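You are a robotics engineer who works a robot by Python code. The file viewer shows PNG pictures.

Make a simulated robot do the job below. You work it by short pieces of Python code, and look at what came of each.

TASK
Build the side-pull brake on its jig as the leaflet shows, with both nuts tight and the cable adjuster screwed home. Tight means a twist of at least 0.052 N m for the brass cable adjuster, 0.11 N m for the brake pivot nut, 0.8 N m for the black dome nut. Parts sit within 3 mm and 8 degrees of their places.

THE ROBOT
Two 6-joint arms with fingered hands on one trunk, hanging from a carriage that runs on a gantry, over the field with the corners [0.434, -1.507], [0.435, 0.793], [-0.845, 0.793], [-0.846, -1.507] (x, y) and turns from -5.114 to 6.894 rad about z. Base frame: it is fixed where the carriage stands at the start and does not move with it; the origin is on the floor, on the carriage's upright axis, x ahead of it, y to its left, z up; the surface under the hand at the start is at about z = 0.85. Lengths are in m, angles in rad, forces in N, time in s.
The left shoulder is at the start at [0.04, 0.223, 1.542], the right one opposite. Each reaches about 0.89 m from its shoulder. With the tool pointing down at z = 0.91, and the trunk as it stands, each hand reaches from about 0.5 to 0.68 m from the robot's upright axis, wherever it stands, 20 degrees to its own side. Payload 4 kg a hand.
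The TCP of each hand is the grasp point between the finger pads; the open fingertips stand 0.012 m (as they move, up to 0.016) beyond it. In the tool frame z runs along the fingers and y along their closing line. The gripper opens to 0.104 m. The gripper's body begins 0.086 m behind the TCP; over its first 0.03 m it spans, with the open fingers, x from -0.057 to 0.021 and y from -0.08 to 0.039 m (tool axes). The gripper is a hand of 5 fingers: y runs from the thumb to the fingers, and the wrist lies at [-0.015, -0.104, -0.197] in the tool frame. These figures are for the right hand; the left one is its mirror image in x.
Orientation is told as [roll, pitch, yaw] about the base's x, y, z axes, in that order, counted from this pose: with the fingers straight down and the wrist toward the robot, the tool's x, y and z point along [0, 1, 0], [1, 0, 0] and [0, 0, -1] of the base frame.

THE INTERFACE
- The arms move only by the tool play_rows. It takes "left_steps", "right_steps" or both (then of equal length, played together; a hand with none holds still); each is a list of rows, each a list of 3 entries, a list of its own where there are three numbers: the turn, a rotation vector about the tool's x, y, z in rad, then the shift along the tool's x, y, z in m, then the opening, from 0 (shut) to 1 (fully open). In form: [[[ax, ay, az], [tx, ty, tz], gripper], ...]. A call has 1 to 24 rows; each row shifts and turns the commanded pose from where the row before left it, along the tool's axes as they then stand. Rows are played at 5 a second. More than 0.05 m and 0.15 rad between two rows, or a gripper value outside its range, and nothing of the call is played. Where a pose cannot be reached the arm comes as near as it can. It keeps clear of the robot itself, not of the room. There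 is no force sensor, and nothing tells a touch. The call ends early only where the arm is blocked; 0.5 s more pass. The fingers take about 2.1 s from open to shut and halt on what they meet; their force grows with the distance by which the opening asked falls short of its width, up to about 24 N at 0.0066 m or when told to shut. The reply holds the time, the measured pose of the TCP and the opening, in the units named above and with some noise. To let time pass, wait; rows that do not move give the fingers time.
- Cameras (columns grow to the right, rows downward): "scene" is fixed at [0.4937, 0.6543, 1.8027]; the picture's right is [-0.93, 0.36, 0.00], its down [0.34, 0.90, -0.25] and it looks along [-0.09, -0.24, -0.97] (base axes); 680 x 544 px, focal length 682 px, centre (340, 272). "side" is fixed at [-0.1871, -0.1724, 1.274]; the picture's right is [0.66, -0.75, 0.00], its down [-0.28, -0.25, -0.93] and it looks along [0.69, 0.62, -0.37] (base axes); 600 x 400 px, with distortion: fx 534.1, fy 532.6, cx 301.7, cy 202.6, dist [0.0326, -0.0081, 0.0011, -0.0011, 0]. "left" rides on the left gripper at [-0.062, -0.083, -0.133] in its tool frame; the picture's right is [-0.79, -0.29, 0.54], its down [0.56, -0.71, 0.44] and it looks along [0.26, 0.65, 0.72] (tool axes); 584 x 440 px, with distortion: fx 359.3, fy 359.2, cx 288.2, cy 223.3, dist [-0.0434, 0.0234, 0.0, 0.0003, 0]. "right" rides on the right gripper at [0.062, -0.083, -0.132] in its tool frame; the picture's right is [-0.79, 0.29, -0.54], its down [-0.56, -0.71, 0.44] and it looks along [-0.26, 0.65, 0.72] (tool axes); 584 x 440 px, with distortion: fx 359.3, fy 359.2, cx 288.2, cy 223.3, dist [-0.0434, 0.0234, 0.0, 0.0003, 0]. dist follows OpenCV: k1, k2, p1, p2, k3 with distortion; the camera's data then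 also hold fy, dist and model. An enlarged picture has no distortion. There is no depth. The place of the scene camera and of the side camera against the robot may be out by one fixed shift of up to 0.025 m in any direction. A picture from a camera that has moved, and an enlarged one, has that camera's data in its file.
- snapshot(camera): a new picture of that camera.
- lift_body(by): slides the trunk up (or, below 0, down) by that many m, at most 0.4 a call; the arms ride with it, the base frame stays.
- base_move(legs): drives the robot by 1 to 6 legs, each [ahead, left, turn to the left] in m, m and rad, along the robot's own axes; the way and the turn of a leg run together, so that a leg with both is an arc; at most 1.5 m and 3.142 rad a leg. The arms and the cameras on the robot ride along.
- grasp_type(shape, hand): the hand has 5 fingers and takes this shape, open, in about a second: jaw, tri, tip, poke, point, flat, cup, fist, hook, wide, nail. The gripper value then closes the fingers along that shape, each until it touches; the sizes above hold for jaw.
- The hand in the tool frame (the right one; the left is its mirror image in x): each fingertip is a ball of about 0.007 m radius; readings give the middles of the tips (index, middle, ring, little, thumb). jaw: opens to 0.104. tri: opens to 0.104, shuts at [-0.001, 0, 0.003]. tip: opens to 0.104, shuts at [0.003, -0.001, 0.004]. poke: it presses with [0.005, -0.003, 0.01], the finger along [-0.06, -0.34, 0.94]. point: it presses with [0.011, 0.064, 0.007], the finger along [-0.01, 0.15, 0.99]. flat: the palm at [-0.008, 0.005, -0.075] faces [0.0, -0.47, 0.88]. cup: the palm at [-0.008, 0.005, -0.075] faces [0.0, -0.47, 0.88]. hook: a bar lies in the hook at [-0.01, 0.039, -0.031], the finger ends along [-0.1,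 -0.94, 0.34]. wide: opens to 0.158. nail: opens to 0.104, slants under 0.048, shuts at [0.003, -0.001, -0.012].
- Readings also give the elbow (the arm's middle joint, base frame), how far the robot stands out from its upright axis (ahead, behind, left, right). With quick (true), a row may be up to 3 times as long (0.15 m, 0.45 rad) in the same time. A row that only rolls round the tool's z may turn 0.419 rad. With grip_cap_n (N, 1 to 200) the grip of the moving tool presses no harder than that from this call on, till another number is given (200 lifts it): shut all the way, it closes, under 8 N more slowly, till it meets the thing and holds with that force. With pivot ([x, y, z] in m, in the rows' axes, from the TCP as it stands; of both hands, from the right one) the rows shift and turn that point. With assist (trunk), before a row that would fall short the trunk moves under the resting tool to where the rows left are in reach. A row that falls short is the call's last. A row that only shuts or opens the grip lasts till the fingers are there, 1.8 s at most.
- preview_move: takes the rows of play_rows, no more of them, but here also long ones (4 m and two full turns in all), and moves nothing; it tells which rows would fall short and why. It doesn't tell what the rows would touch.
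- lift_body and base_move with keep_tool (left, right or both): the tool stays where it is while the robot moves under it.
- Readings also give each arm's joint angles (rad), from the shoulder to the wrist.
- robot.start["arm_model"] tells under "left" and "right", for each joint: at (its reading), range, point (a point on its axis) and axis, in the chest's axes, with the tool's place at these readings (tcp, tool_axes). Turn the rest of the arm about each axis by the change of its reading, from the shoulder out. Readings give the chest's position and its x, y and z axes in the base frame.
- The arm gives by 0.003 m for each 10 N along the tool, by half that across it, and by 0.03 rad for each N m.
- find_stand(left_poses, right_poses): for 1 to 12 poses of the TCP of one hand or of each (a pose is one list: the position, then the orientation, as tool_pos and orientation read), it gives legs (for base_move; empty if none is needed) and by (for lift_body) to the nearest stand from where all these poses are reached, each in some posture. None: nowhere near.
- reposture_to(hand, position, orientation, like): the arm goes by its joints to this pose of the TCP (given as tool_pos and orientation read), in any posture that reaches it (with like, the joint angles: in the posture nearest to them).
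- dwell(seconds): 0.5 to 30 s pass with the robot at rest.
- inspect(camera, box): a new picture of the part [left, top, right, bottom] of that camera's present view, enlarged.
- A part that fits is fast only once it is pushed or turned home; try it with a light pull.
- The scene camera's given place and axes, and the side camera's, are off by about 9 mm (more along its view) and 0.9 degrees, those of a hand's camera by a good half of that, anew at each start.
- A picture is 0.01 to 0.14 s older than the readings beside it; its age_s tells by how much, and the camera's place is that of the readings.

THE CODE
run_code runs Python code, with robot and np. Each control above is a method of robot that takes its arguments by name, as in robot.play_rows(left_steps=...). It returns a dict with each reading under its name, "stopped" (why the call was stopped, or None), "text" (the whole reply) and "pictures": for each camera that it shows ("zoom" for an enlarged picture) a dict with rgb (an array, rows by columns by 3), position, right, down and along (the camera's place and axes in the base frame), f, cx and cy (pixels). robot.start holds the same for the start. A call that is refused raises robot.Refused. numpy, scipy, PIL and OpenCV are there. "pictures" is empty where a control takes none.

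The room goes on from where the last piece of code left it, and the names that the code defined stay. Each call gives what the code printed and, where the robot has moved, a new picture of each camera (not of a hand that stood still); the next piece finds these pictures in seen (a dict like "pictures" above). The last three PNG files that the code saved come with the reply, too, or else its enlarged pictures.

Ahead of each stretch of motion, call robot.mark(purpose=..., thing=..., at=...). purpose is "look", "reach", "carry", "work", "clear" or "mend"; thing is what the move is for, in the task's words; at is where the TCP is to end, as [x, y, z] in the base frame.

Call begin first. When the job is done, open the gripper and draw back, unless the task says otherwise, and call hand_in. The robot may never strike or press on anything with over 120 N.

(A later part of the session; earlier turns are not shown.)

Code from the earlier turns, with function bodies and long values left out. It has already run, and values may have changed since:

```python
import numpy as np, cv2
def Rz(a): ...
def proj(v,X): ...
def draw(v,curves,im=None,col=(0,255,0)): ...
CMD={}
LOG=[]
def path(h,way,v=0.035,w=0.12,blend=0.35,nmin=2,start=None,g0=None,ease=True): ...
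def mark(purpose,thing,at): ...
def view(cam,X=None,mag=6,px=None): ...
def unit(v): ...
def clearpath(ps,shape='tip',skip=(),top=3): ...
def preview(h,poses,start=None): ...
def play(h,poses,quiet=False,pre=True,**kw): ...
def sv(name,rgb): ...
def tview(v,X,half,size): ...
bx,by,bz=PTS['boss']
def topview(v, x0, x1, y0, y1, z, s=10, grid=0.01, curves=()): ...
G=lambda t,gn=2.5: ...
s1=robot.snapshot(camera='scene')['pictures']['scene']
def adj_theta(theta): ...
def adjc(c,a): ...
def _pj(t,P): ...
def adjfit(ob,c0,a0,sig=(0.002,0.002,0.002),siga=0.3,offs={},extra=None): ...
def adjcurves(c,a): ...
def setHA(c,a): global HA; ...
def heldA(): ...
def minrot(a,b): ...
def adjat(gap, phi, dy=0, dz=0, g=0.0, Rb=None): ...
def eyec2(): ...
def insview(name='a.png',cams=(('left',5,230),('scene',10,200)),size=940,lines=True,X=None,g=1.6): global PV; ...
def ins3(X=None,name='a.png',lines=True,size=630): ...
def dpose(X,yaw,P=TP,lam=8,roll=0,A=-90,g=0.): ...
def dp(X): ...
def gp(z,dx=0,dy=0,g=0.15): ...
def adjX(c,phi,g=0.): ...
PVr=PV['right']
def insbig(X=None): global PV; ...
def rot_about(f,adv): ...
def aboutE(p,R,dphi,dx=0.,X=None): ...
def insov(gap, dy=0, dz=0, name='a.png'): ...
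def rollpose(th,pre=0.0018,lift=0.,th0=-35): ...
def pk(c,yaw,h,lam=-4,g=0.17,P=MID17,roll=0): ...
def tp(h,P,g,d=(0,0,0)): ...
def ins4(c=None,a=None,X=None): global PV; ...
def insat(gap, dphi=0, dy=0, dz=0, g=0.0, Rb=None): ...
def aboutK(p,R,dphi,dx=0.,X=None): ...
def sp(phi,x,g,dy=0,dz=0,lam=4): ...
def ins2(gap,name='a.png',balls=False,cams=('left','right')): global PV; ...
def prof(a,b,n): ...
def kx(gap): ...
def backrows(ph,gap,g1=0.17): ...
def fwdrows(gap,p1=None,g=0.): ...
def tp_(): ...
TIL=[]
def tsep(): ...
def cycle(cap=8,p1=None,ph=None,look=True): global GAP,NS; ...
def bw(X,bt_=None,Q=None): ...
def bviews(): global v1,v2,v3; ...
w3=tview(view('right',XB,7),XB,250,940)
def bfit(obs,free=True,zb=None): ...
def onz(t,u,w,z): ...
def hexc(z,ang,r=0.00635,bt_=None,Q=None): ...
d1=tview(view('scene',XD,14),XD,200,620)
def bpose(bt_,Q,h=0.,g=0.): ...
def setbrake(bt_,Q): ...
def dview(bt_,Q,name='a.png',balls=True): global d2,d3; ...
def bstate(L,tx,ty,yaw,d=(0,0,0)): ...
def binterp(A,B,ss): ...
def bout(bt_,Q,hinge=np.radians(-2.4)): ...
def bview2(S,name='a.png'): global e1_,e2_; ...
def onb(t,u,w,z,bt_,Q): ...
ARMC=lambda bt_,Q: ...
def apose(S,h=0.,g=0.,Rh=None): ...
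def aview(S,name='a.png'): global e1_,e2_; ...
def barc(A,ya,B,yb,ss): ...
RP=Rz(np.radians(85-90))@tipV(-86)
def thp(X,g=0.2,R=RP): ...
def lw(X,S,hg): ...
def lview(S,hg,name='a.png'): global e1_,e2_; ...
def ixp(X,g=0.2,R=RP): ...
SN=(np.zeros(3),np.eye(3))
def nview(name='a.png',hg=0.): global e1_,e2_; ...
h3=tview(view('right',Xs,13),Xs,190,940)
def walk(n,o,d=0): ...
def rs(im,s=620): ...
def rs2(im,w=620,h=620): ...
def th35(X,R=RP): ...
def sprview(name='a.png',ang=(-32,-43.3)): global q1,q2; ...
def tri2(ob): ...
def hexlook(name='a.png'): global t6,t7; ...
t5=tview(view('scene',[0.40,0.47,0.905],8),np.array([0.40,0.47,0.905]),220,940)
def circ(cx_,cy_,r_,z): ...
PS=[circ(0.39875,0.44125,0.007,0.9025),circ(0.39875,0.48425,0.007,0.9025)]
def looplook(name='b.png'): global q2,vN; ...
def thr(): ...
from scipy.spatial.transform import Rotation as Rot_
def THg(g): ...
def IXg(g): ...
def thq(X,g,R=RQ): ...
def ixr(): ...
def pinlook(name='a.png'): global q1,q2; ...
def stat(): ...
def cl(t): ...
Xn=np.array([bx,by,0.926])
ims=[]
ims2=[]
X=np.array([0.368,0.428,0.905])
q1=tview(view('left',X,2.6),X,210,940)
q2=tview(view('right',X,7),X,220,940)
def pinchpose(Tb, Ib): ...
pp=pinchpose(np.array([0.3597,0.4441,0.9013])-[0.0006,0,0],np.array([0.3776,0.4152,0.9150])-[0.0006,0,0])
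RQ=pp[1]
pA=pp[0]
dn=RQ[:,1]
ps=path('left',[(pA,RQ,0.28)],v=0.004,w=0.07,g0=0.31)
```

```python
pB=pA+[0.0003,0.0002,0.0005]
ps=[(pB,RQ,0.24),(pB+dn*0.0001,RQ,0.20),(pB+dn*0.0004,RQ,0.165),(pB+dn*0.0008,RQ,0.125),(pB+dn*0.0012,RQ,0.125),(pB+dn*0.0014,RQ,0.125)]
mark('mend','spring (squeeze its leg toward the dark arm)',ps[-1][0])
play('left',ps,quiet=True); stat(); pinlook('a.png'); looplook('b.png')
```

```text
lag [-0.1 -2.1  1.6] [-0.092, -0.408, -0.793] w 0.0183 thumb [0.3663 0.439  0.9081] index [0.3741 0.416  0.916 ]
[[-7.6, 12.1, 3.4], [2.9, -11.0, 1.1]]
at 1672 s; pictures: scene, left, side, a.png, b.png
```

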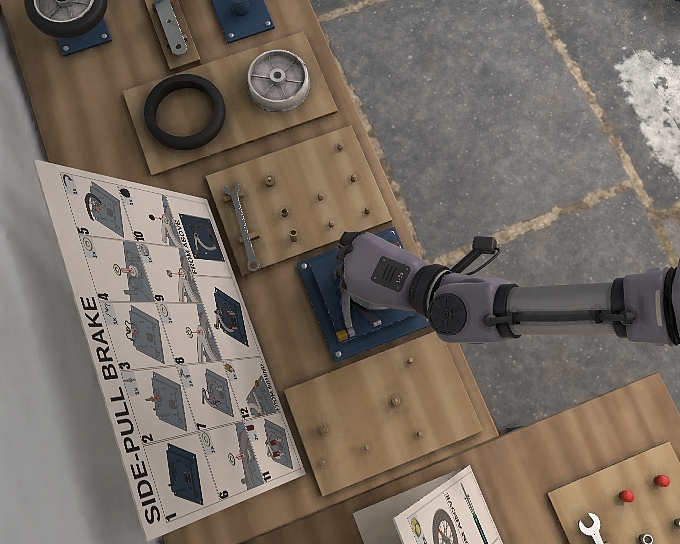

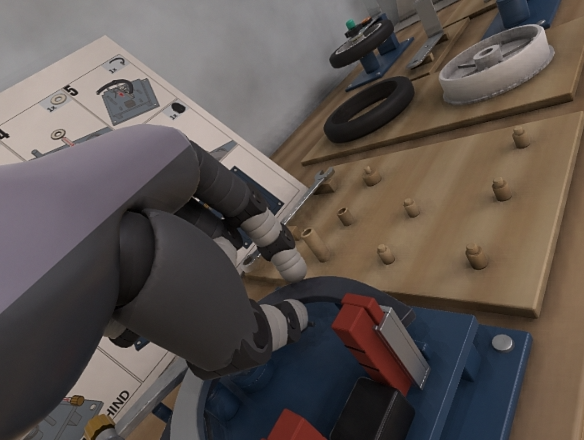

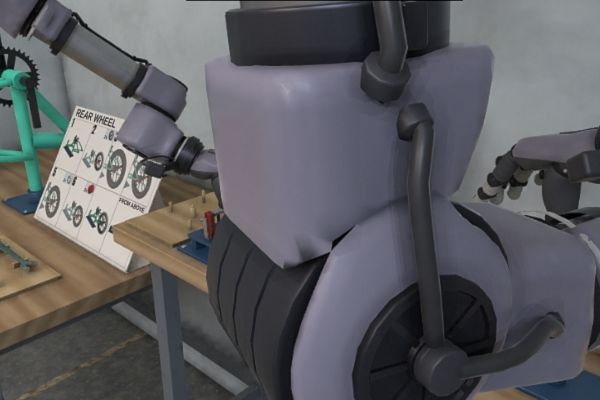

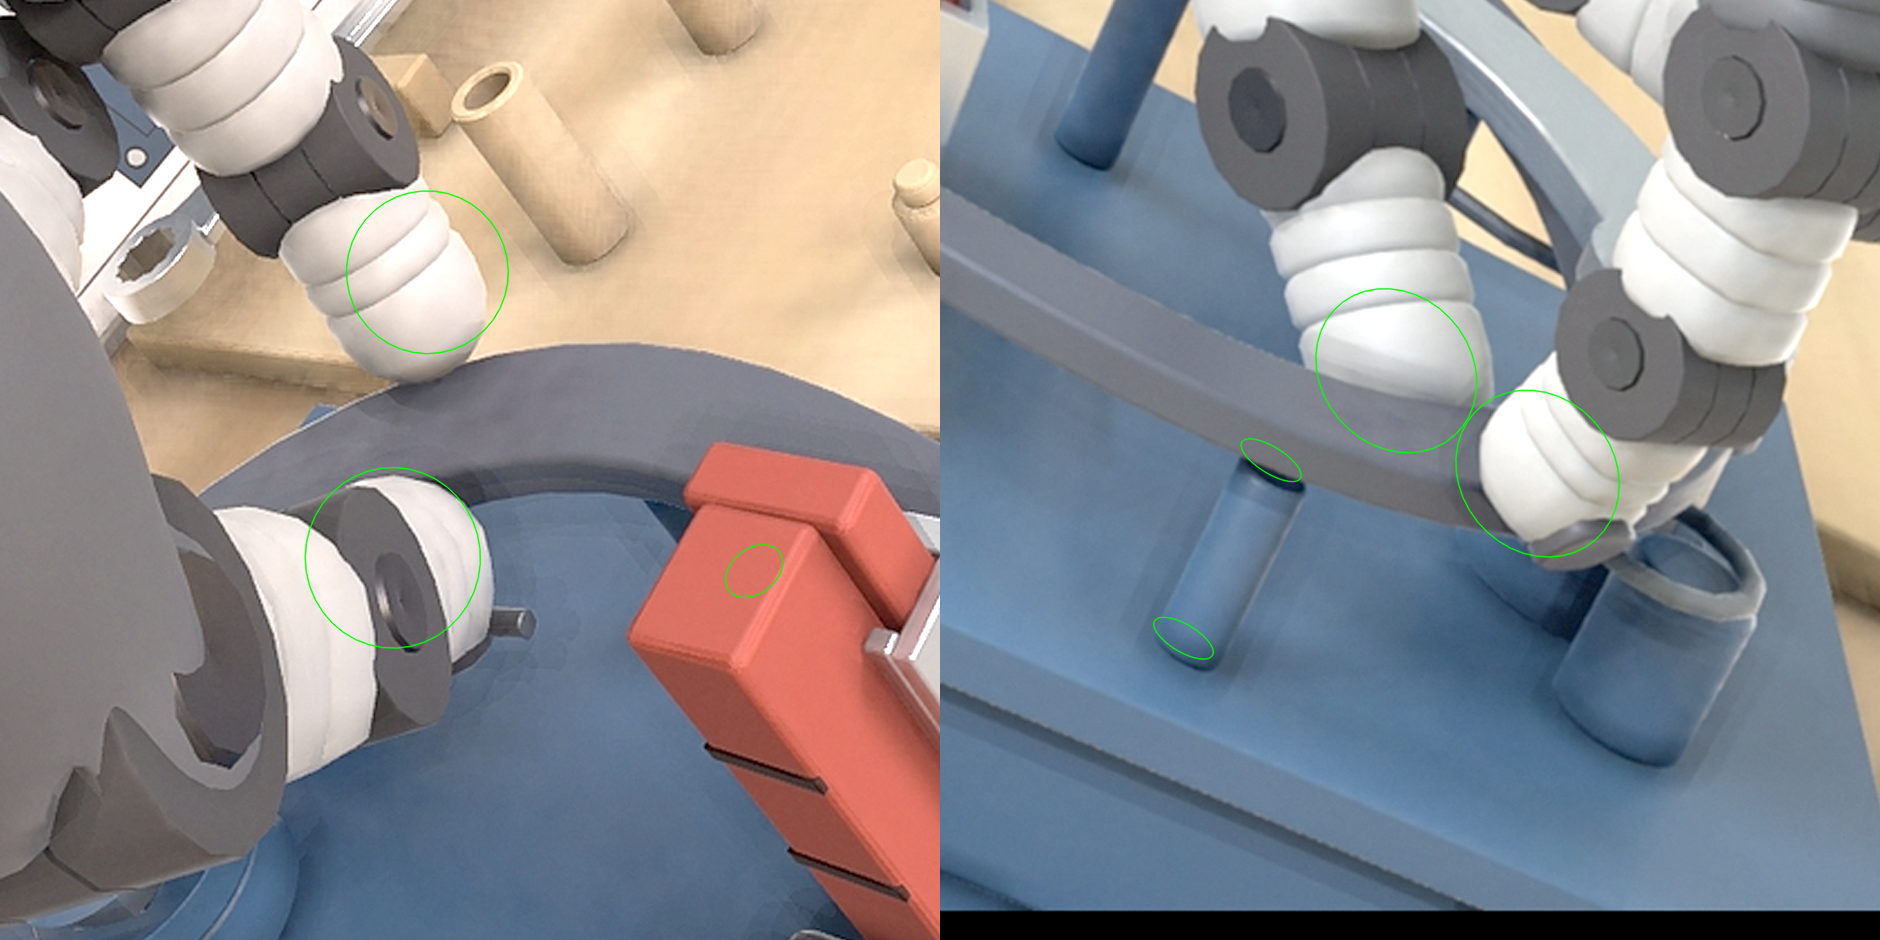

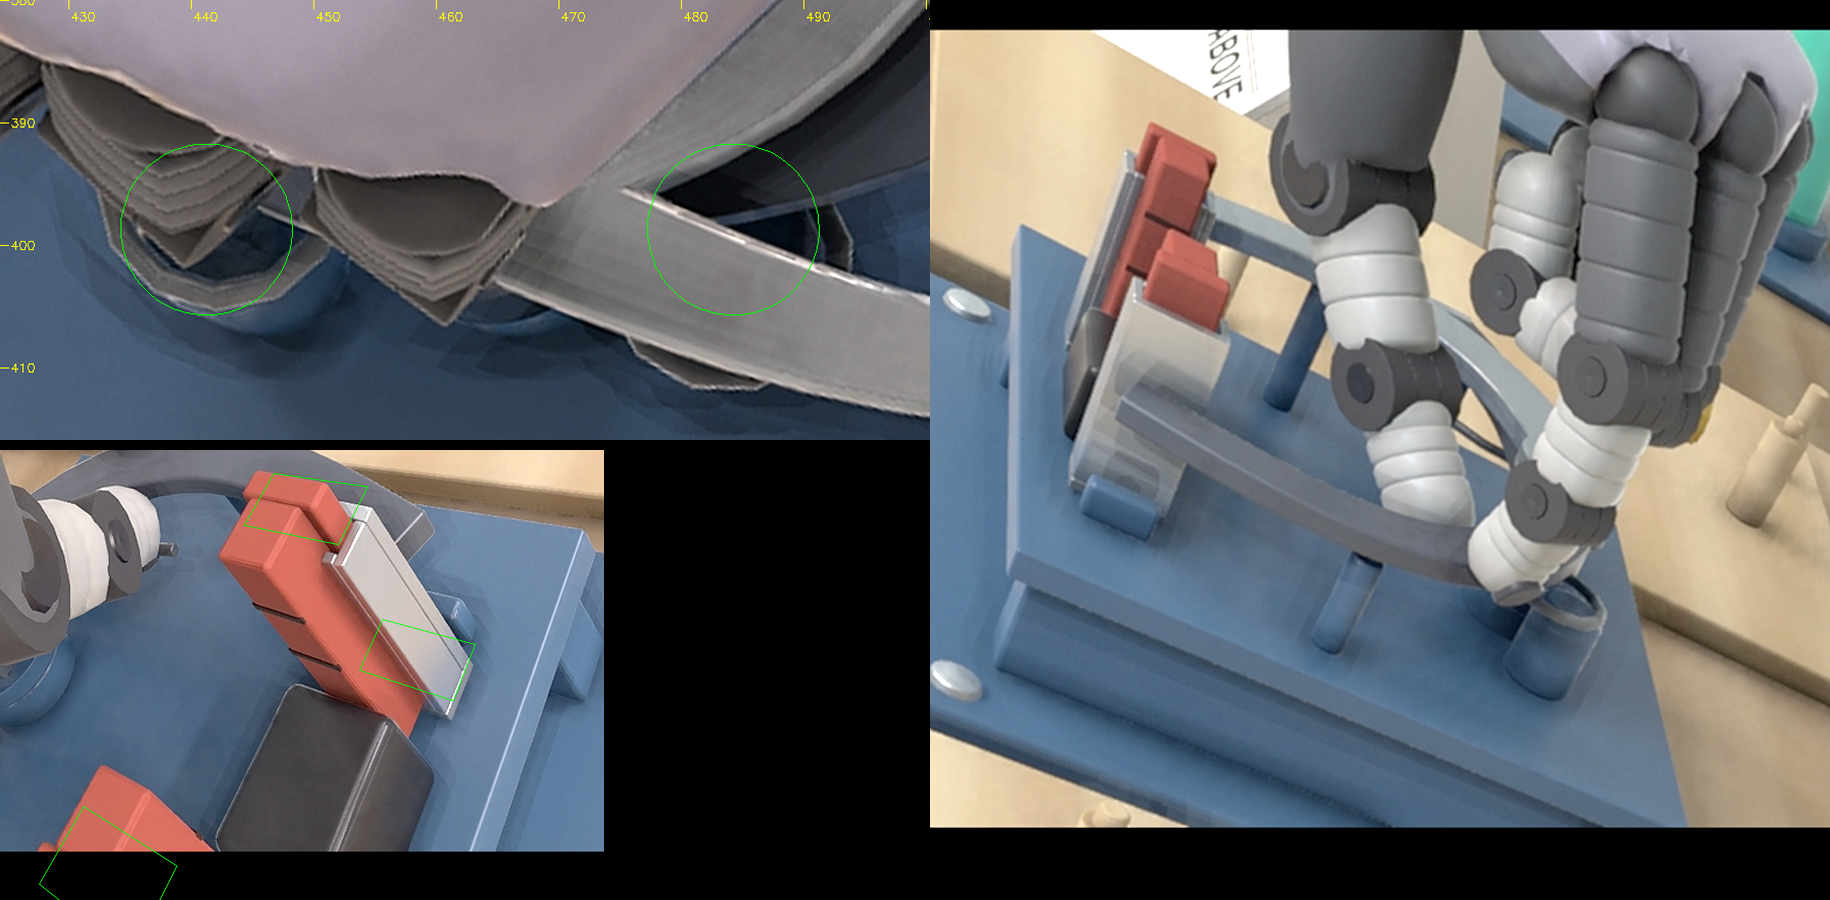

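```python
p0_,R0_=CMD['left']
RU=Rz(np.radians(14))@Rot_.from_rotvec(RP[:,0]*np.radians(-9)).as_matrix()@RP
fd_=unit(np.array([0.5,-0.87,0])); Tc=np.array([0.3589,0.4361,0.9032])+0.008*np.array([-0.22,0.975,0])-[0.0004,0.0003,0]
pS_=thq(Tc-fd_*0.003,0.35,RU)
ps=[(p0_+[0,0,0.001],R0_,0.19),(p0_+[0,0,0.0025],R0_,0.27)]+path('left',[pS_],v=0.004,w=0.08,start=(p0_+[0,0,0.0025],R0_),g0=0.27)
print(len(ps),clearpath(ps[1:],'tip',top=4))
mark('mend','spring (thumb to the end of its leg)',pS_[0])
play('left',ps,quiet=True); stat(); print('want',(Tc-fd_*0.003).round(4))
pinlook()
```

```text
9 [(5.1, 'thumb', 'padB', 0), (7.4, 'index', 'dk3', 0), (7.7, 'index', 'dk2', 0), (9.1, 'index', 'dk4', 2)]
lag [ 0.5  0.7 -0.7] [-0.003, -0.154, -1.048] w 0.0349 thumb [0.3558 0.4458 0.902 ] index [0.3726 0.3989 0.9087]
[[-8.9, 24.0, 4.5], [-0.2, -25.5, 3.5]]
want [0.3552 0.4462 0.9032]
at 1674 s; pictures: scene, left, side, a.png
```

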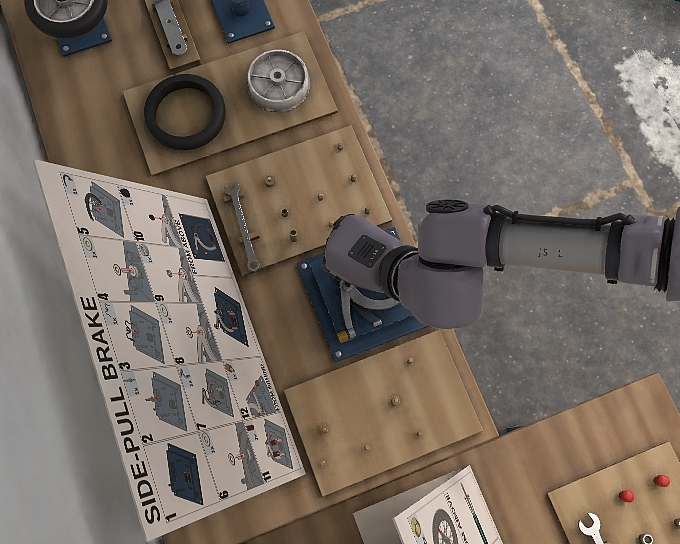

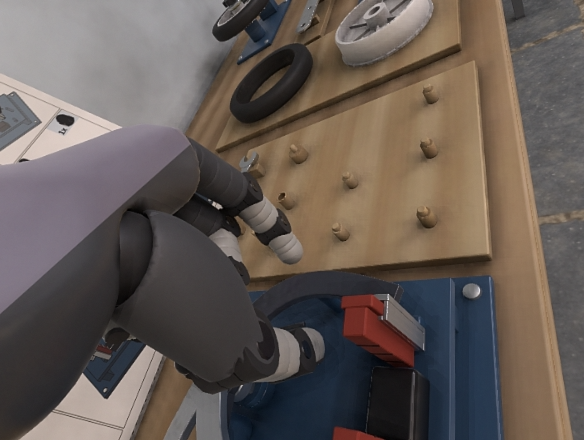

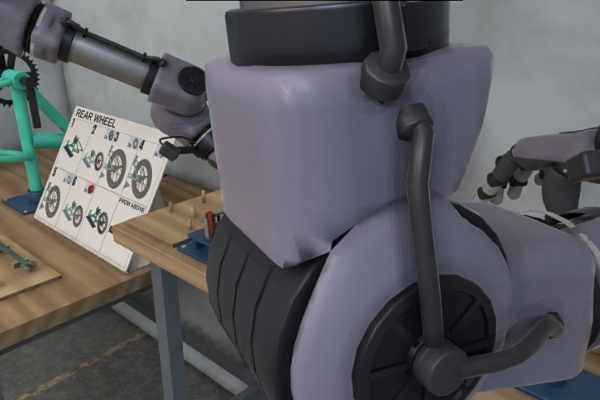

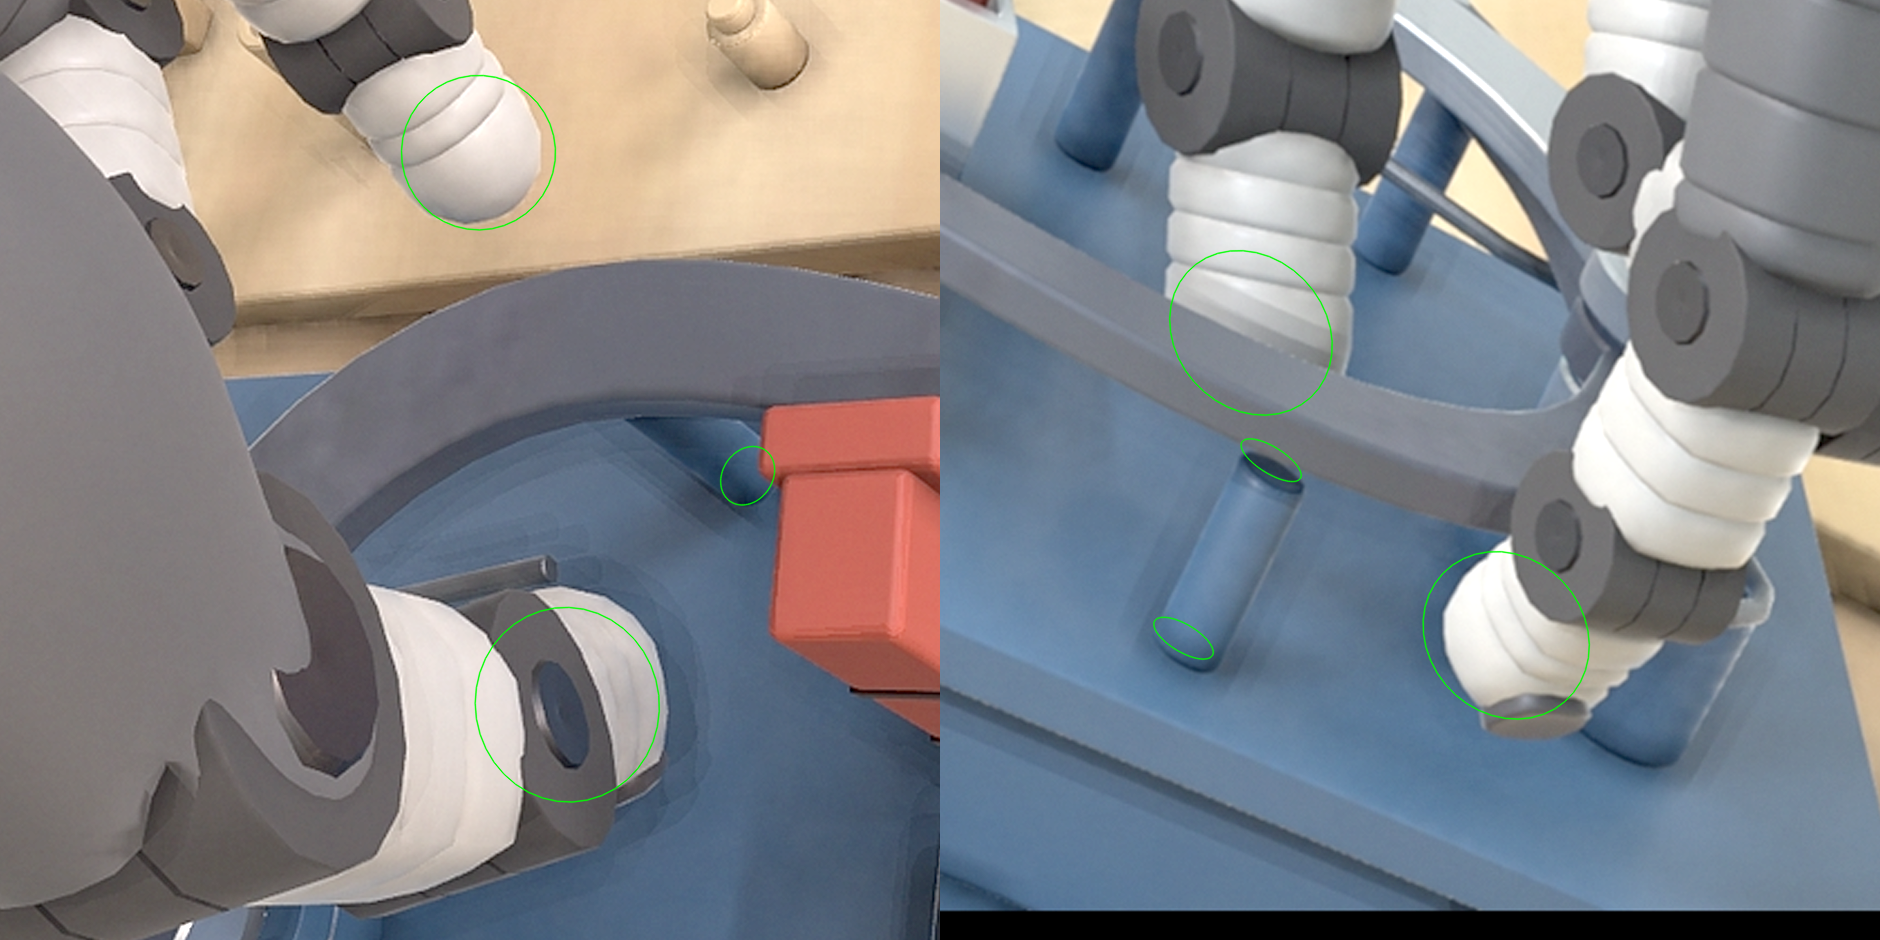

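```python
Xt=Tc-fd_*0.003+[0.0006,0,0]
def tq(s,dz): return thq(Xt+fd_*s+[0,0,dz],0.35,RU)
ps=[tq(0.0015,-0.0002),tq(0.003,-0.0008),tq(0.0045,-0.0016),tq(0.006,-0.0022),tq(0.008,-0.0024),tq(0.010,-0.0024),tq(0.0115,-0.0024)]
mark('mend','spring (push its leg round)',ps[-1][0])
play('left',ps,quiet=True); stat(); pinlook('a.png'); looplook('b.png')
```

```text
lag [-0.5  2.8 -1.3] [-0.001, -0.15, -1.049] w 0.0383 thumb [0.3596 0.4422 0.8988] index [0.3779 0.3911 0.9057]
[[-8.9, 24.0, 4.5], [0.6, -29.9, 3.0]]
at 1676 s; pictures: scene, left, side, a.png, b.png
```

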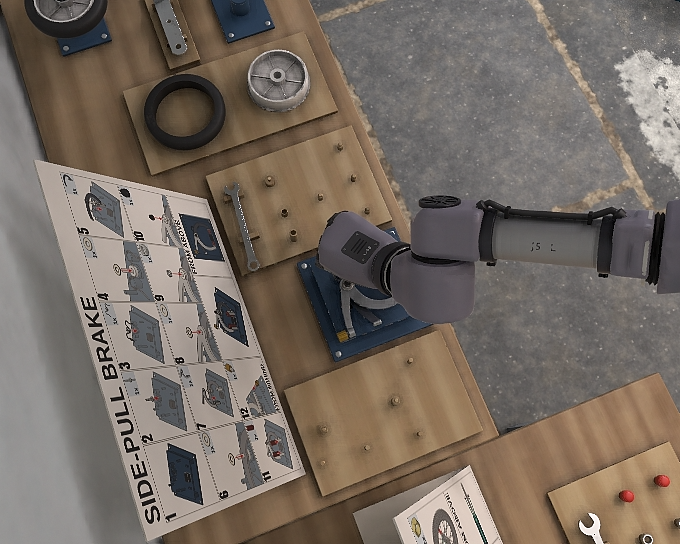

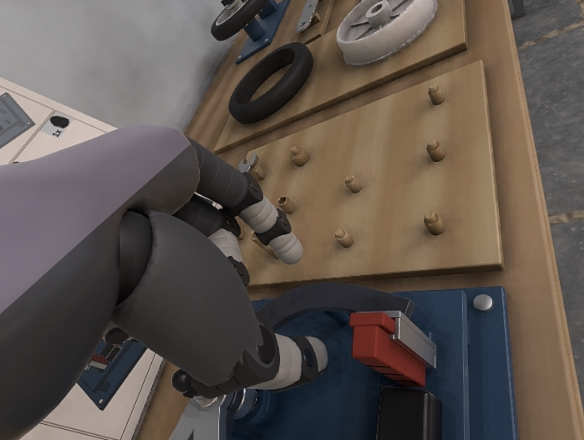

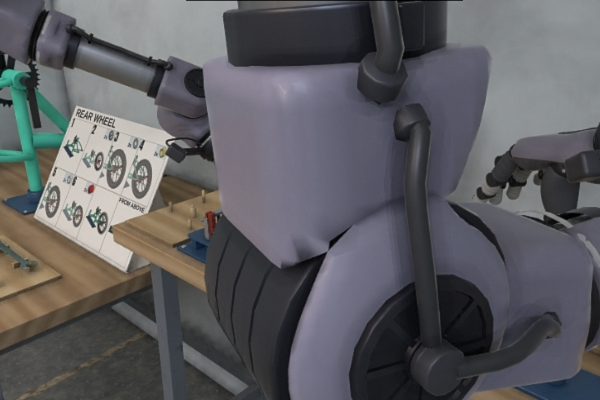

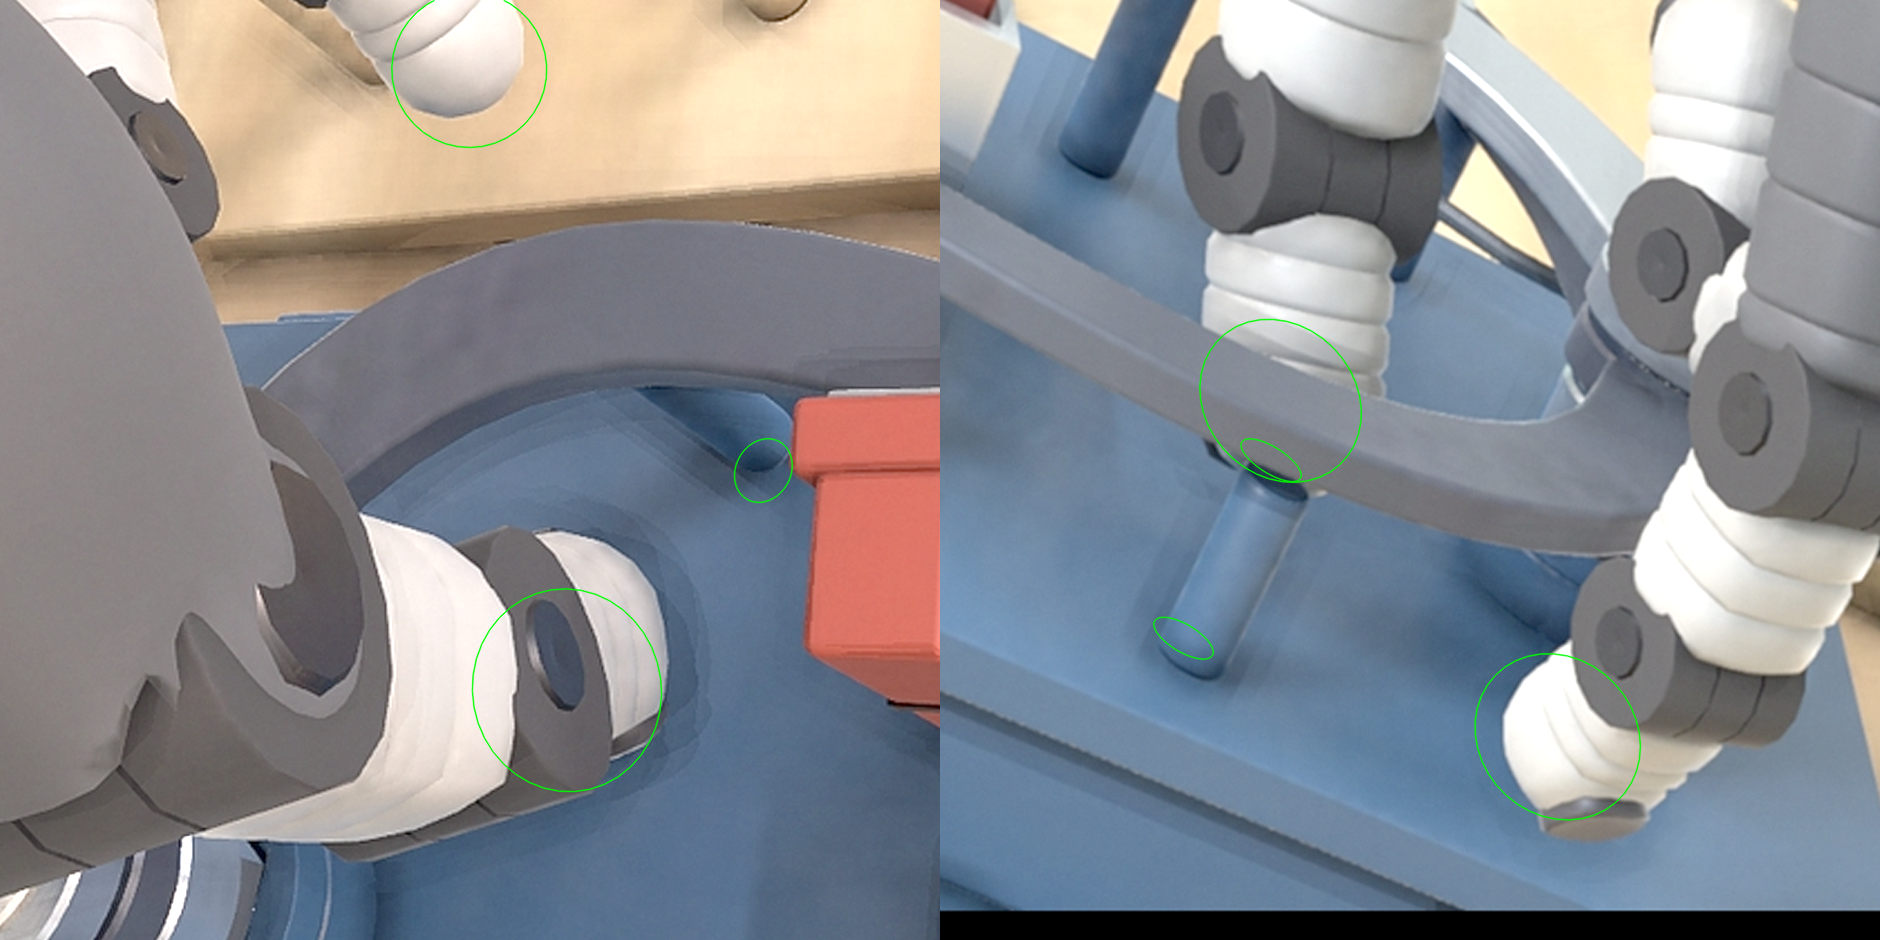

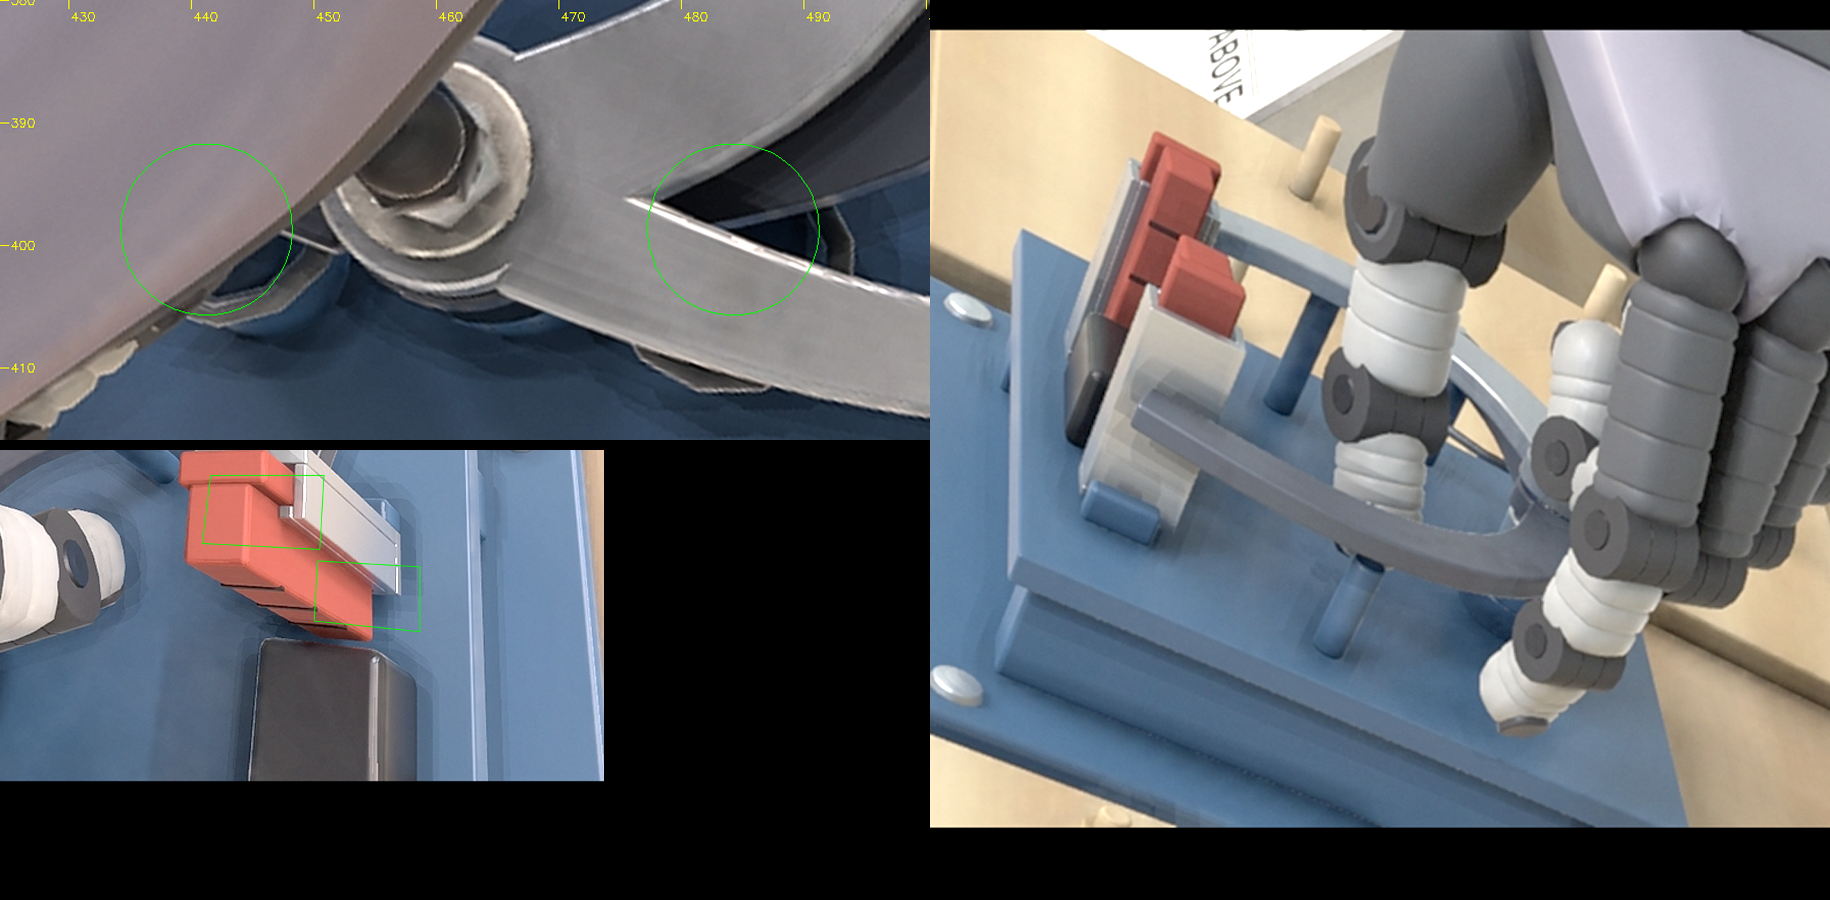

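```python
def looptile():
    v=view('scene',[0.40,0.462,0.905],8); z=0.904
    return rs2(topview(cl(v),0.386,0.416,by-0.038,by+0.038,z,12,curves=[np.c_[c_[:,:2],np.full(80,z)] for c_ in PS]),930,370)
def hextile():
    X=np.array([bx-0.006,by+0.002,0.896]); return draw(G(tview(view('left',X,4),X,140,370),2.0),[])
T0=thr(); ims=[]
for s_ in (0.013,0.0145):
    play('left',[tq(s_,-0.0016)],quiet=True)
    print(s_,'lag',((np.array(LOG[-1]['left_tool_pos'])-CMD['left'][0])*1e3).round(1),LOG[-1]['left_orientation'],'thumb',(np.array(LOG[-1]['left_fingertips'][4])*1e3).round(1),'adv',((thr()-T0)*1e3).round(1))
    ims.append(np.hstack([looptile(),hextile()]))
    if (thr()-T0)@fd_>0.0022: break
sv('b.png',np.vstack(ims)); pinlook('a.png')
```

```text
0.013 lag [-1.5  4.5 -2. ] [-0.001, -0.149, -1.049] thumb [ -0.2 -29.3   3.3] adv [-0.6 -0.6 -0.1]
0.0145 lag [-2.2  5.3 -1.7] [-0.002, -0.147, -1.049] thumb [  1.1 -28.8   2.3] adv [ 0.7 -0.7  1.3]
at 1677 s; pictures: scene, side, b.png, a.png
```

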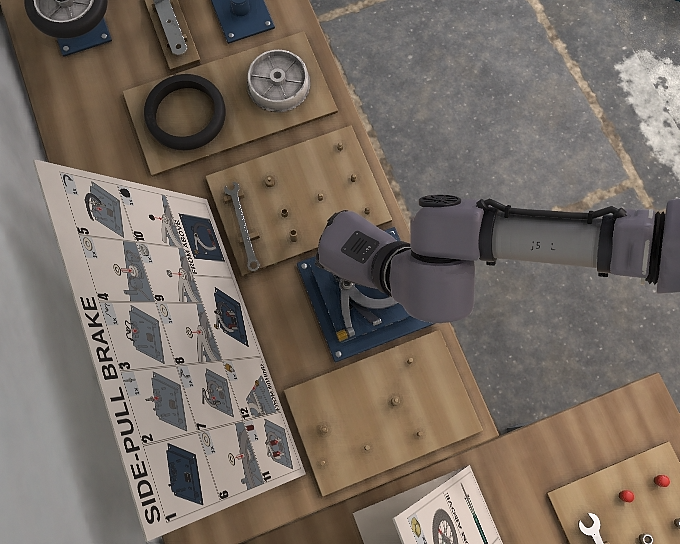

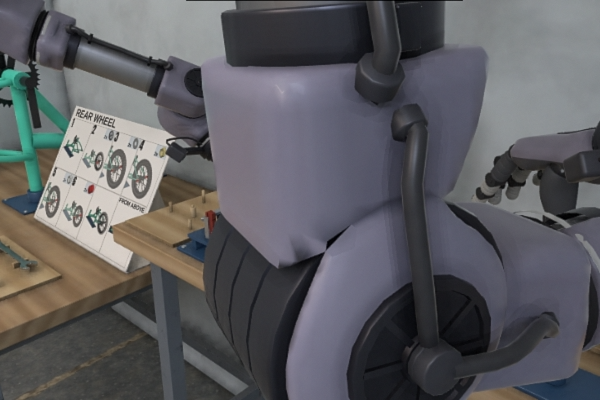

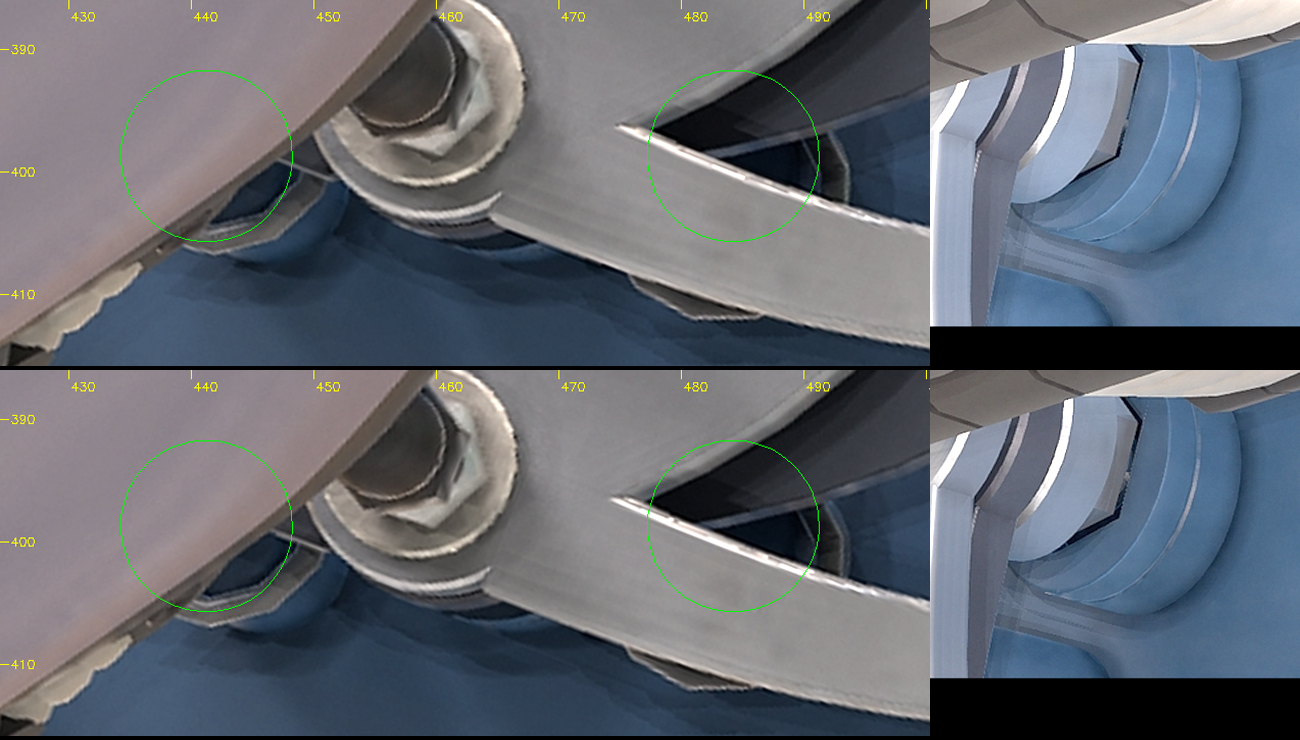

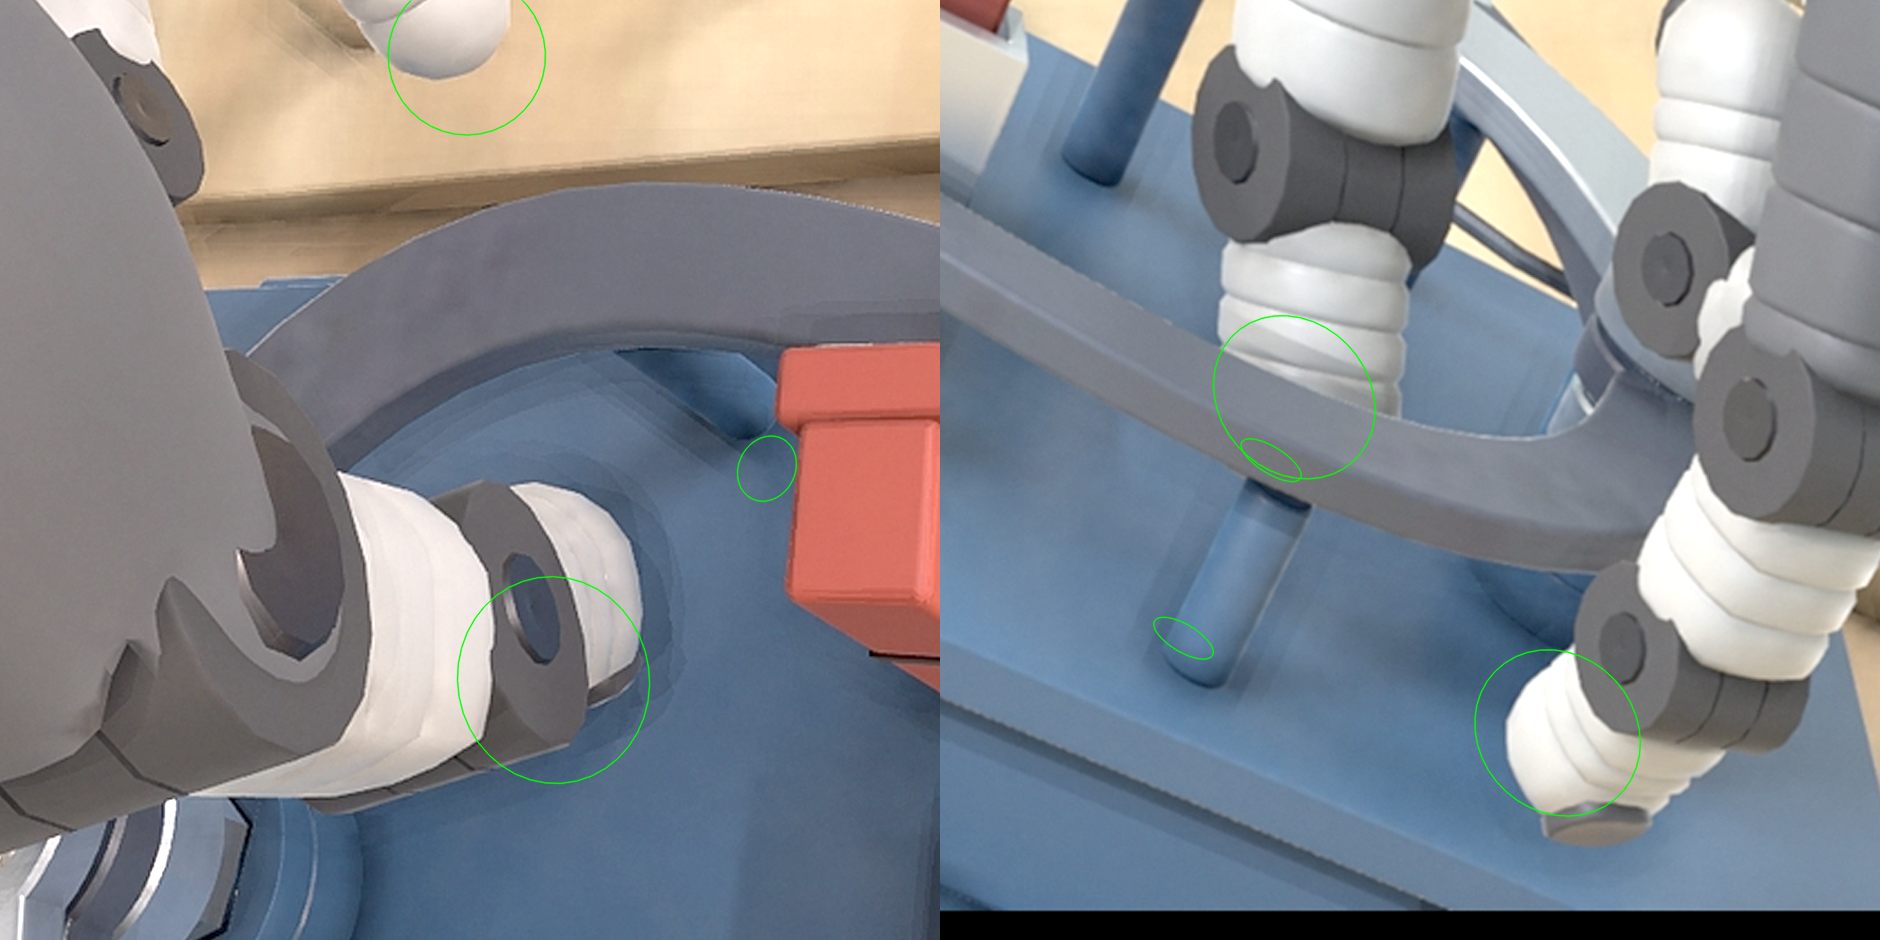

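```python
T0=thr(); ims=[]
for s_ in (0.016,0.0175,0.019):
    play('left',[tq(s_,-0.0012)],quiet=True)
    print(s_,'lag',((np.array(LOG[-1]['left_tool_pos'])-CMD['left'][0])*1e3).round(1),LOG[-1]['left_orientation'],'thumb',(np.array(LOG[-1]['left_fingertips'][4])*1e3).round(1),'adv',((thr()-T0)*1e3).round(1),LOG[-1].get('stopped'))
    ims.append(np.hstack([looptile(),hextile()]))
    if (thr()-T0)@fd_>0.0022 or LOG[-1].get('stopped'): break
sv('b.png',np.vstack(ims)); pinlook('a.png')
```

```text
0.016 lag [-2.9  5.8  0.1] [-0.002, -0.145, -1.049] thumb [ -1.2 -28.6   3. ] adv [-1.7 -2.2  1.5] None
time_s: 1678.8
left_tool_pos: [0.3733, 0.416, 0.907]
left_orientation: [-0.002, -0.146, -1.052]
left_width: 0.0357
left_shape: tip
left_fingertips: [[-0.0089, 0.024, 0.0045], [0.0107, -0.0037, -0.0467], [0.0256, -0.0068, -0.0561], [0.042, -0.0098, -0.0613], [-0.0012, -0.0286, 0.003]]
left_joint angles: [-0.667, 0.634, 0.0, 1.904, 1.187, -0.543, -0.916]
left_elbow: [0.0709, 0.6274, 1.2636]
right_tool_pos: [0.3375, 0.0123, 1.0352]
right_orientation: [-0.028, -0.285, 1.019]
right_width: 0.1038
right_shape: jaw
right_fingertips: [[0.0112, 0.0577, 0.0025], [-0.0098, 0.0583, 0.0038], [-0.0308, 0.0591, 0.0002], [-0.0547, 0.0553, -0.0176], [-0.0003, -0.0592, 0.0024]]
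right_joint angles: [-0.051, 0.044, 0.0, 1.695, -2.183, 1.456, 1.716]
right_elbow: [-0.0339, -0.0446, 1.158]
left joints allow a turn about the tool's z of: [2.094, -3.316]
trunk travel left (down, up): [-0.673, 0.127]
robot x, y, heading: [0.009, 0.1924, -0.385]
stands out: [0.444, 0.182, 0.501, 0.289]
chest position: [0.0078, 0.1951, 1.4991]
chest axes: [[0.9265, -0.3764, -0.0012], [0.3764, 0.9265, 0.0013], [0.0007, -0.0017, 1.0]]
left861 t 1678.8 cmd [0.377  0.4087 0.9089] rpy [ -0.1  -8.4 -60.3] w 0.0357 | read-cmd [-3.7  7.3 -1.9] fk-cmd [-1.7  5.7 -2.2] rot [ 9.  7. -2.] 
Traceback (most recent call last):
  File "code935", line 3, in <module>
    play('left',[tq(s_,-0.0012)],quiet=True)
    ~~~~^^^^^^^^^^^^^^^^^^^^^^^^^^^^^^^^^^^^
RuntimeError: move ended off its aim
at 1679 s; pictures: scene, side, 4840_zoom.png, 4841_zoom.png
```

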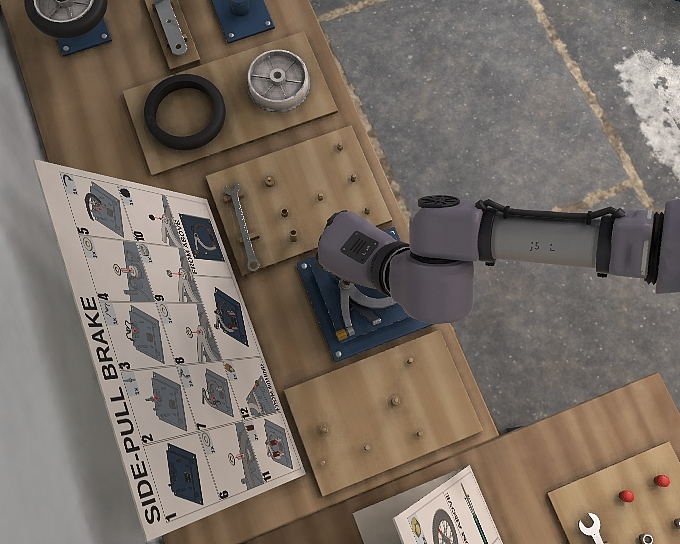

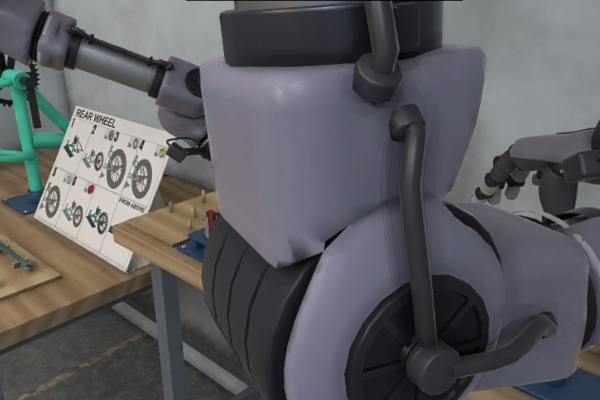

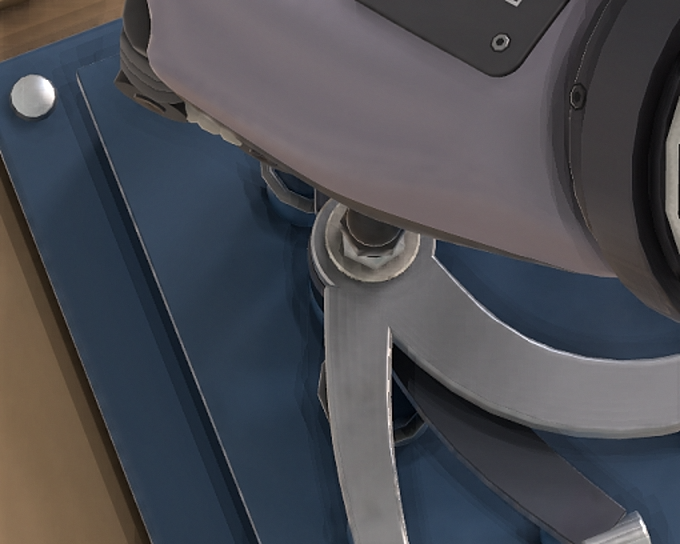

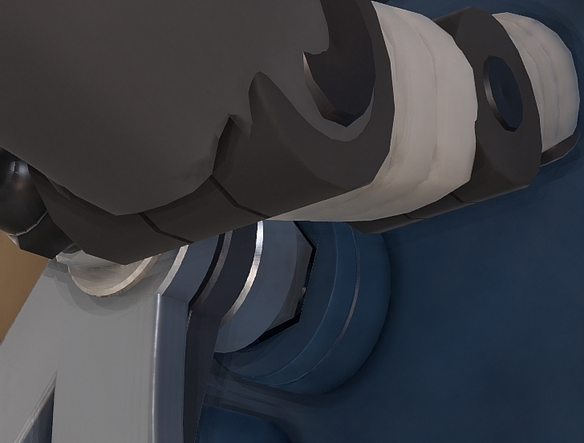

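```python
ims=[np.hstack([looptile(),hextile()])]; T0=thr()
def splay(ps,**k):
    try: play('left',ps,quiet=True,**k)
    except RuntimeError as e: print('guard:',e)
import io,contextlib
for s_ in (0.019,0.0205):
    with contextlib.redirect_stdout(io.StringIO()): splay([tq(s_,-0.0010)])
    print(s_,'lag',((np.array(LOG[-1]['left_tool_pos'])-CMD['left'][0])*1e3).round(1),LOG[-1]['left_orientation'],'thumb',(np.array(LOG[-1]['left_fingertips'][4])*1e3).round(1),'adv',((thr()-T0)*1e3).round(1),LOG[-1].get('stopped'),LOG[-1].get('robot x, y, heading'))
    ims.append(np.hstack([looptile(),hextile()]))
    if (thr()-T0)@fd_>0.0022 or LOG[-1].get('stopped'): break
sv('b.png',np.vstack(ims)); pinlook('a.png')
```

```text
0.019 lag [-4.3  8.2 -2.5] [-0.001, -0.145, -1.056] thumb [ -1.2 -28.6   3. ] adv [ 0.2 -0.4 -0.4] None [0.009, 0.1924, -0.385]
0.0205 lag [-3.9  9.7 -2.5] [-0.002, -0.143, -1.053] thumb [ -1.2 -28.6   3. ] adv [ 1.3 -0.2 -0.4] None [0.009, 0.1924, -0.385]
at 1680 s; pictures: scene, side, b.png, a.png
```

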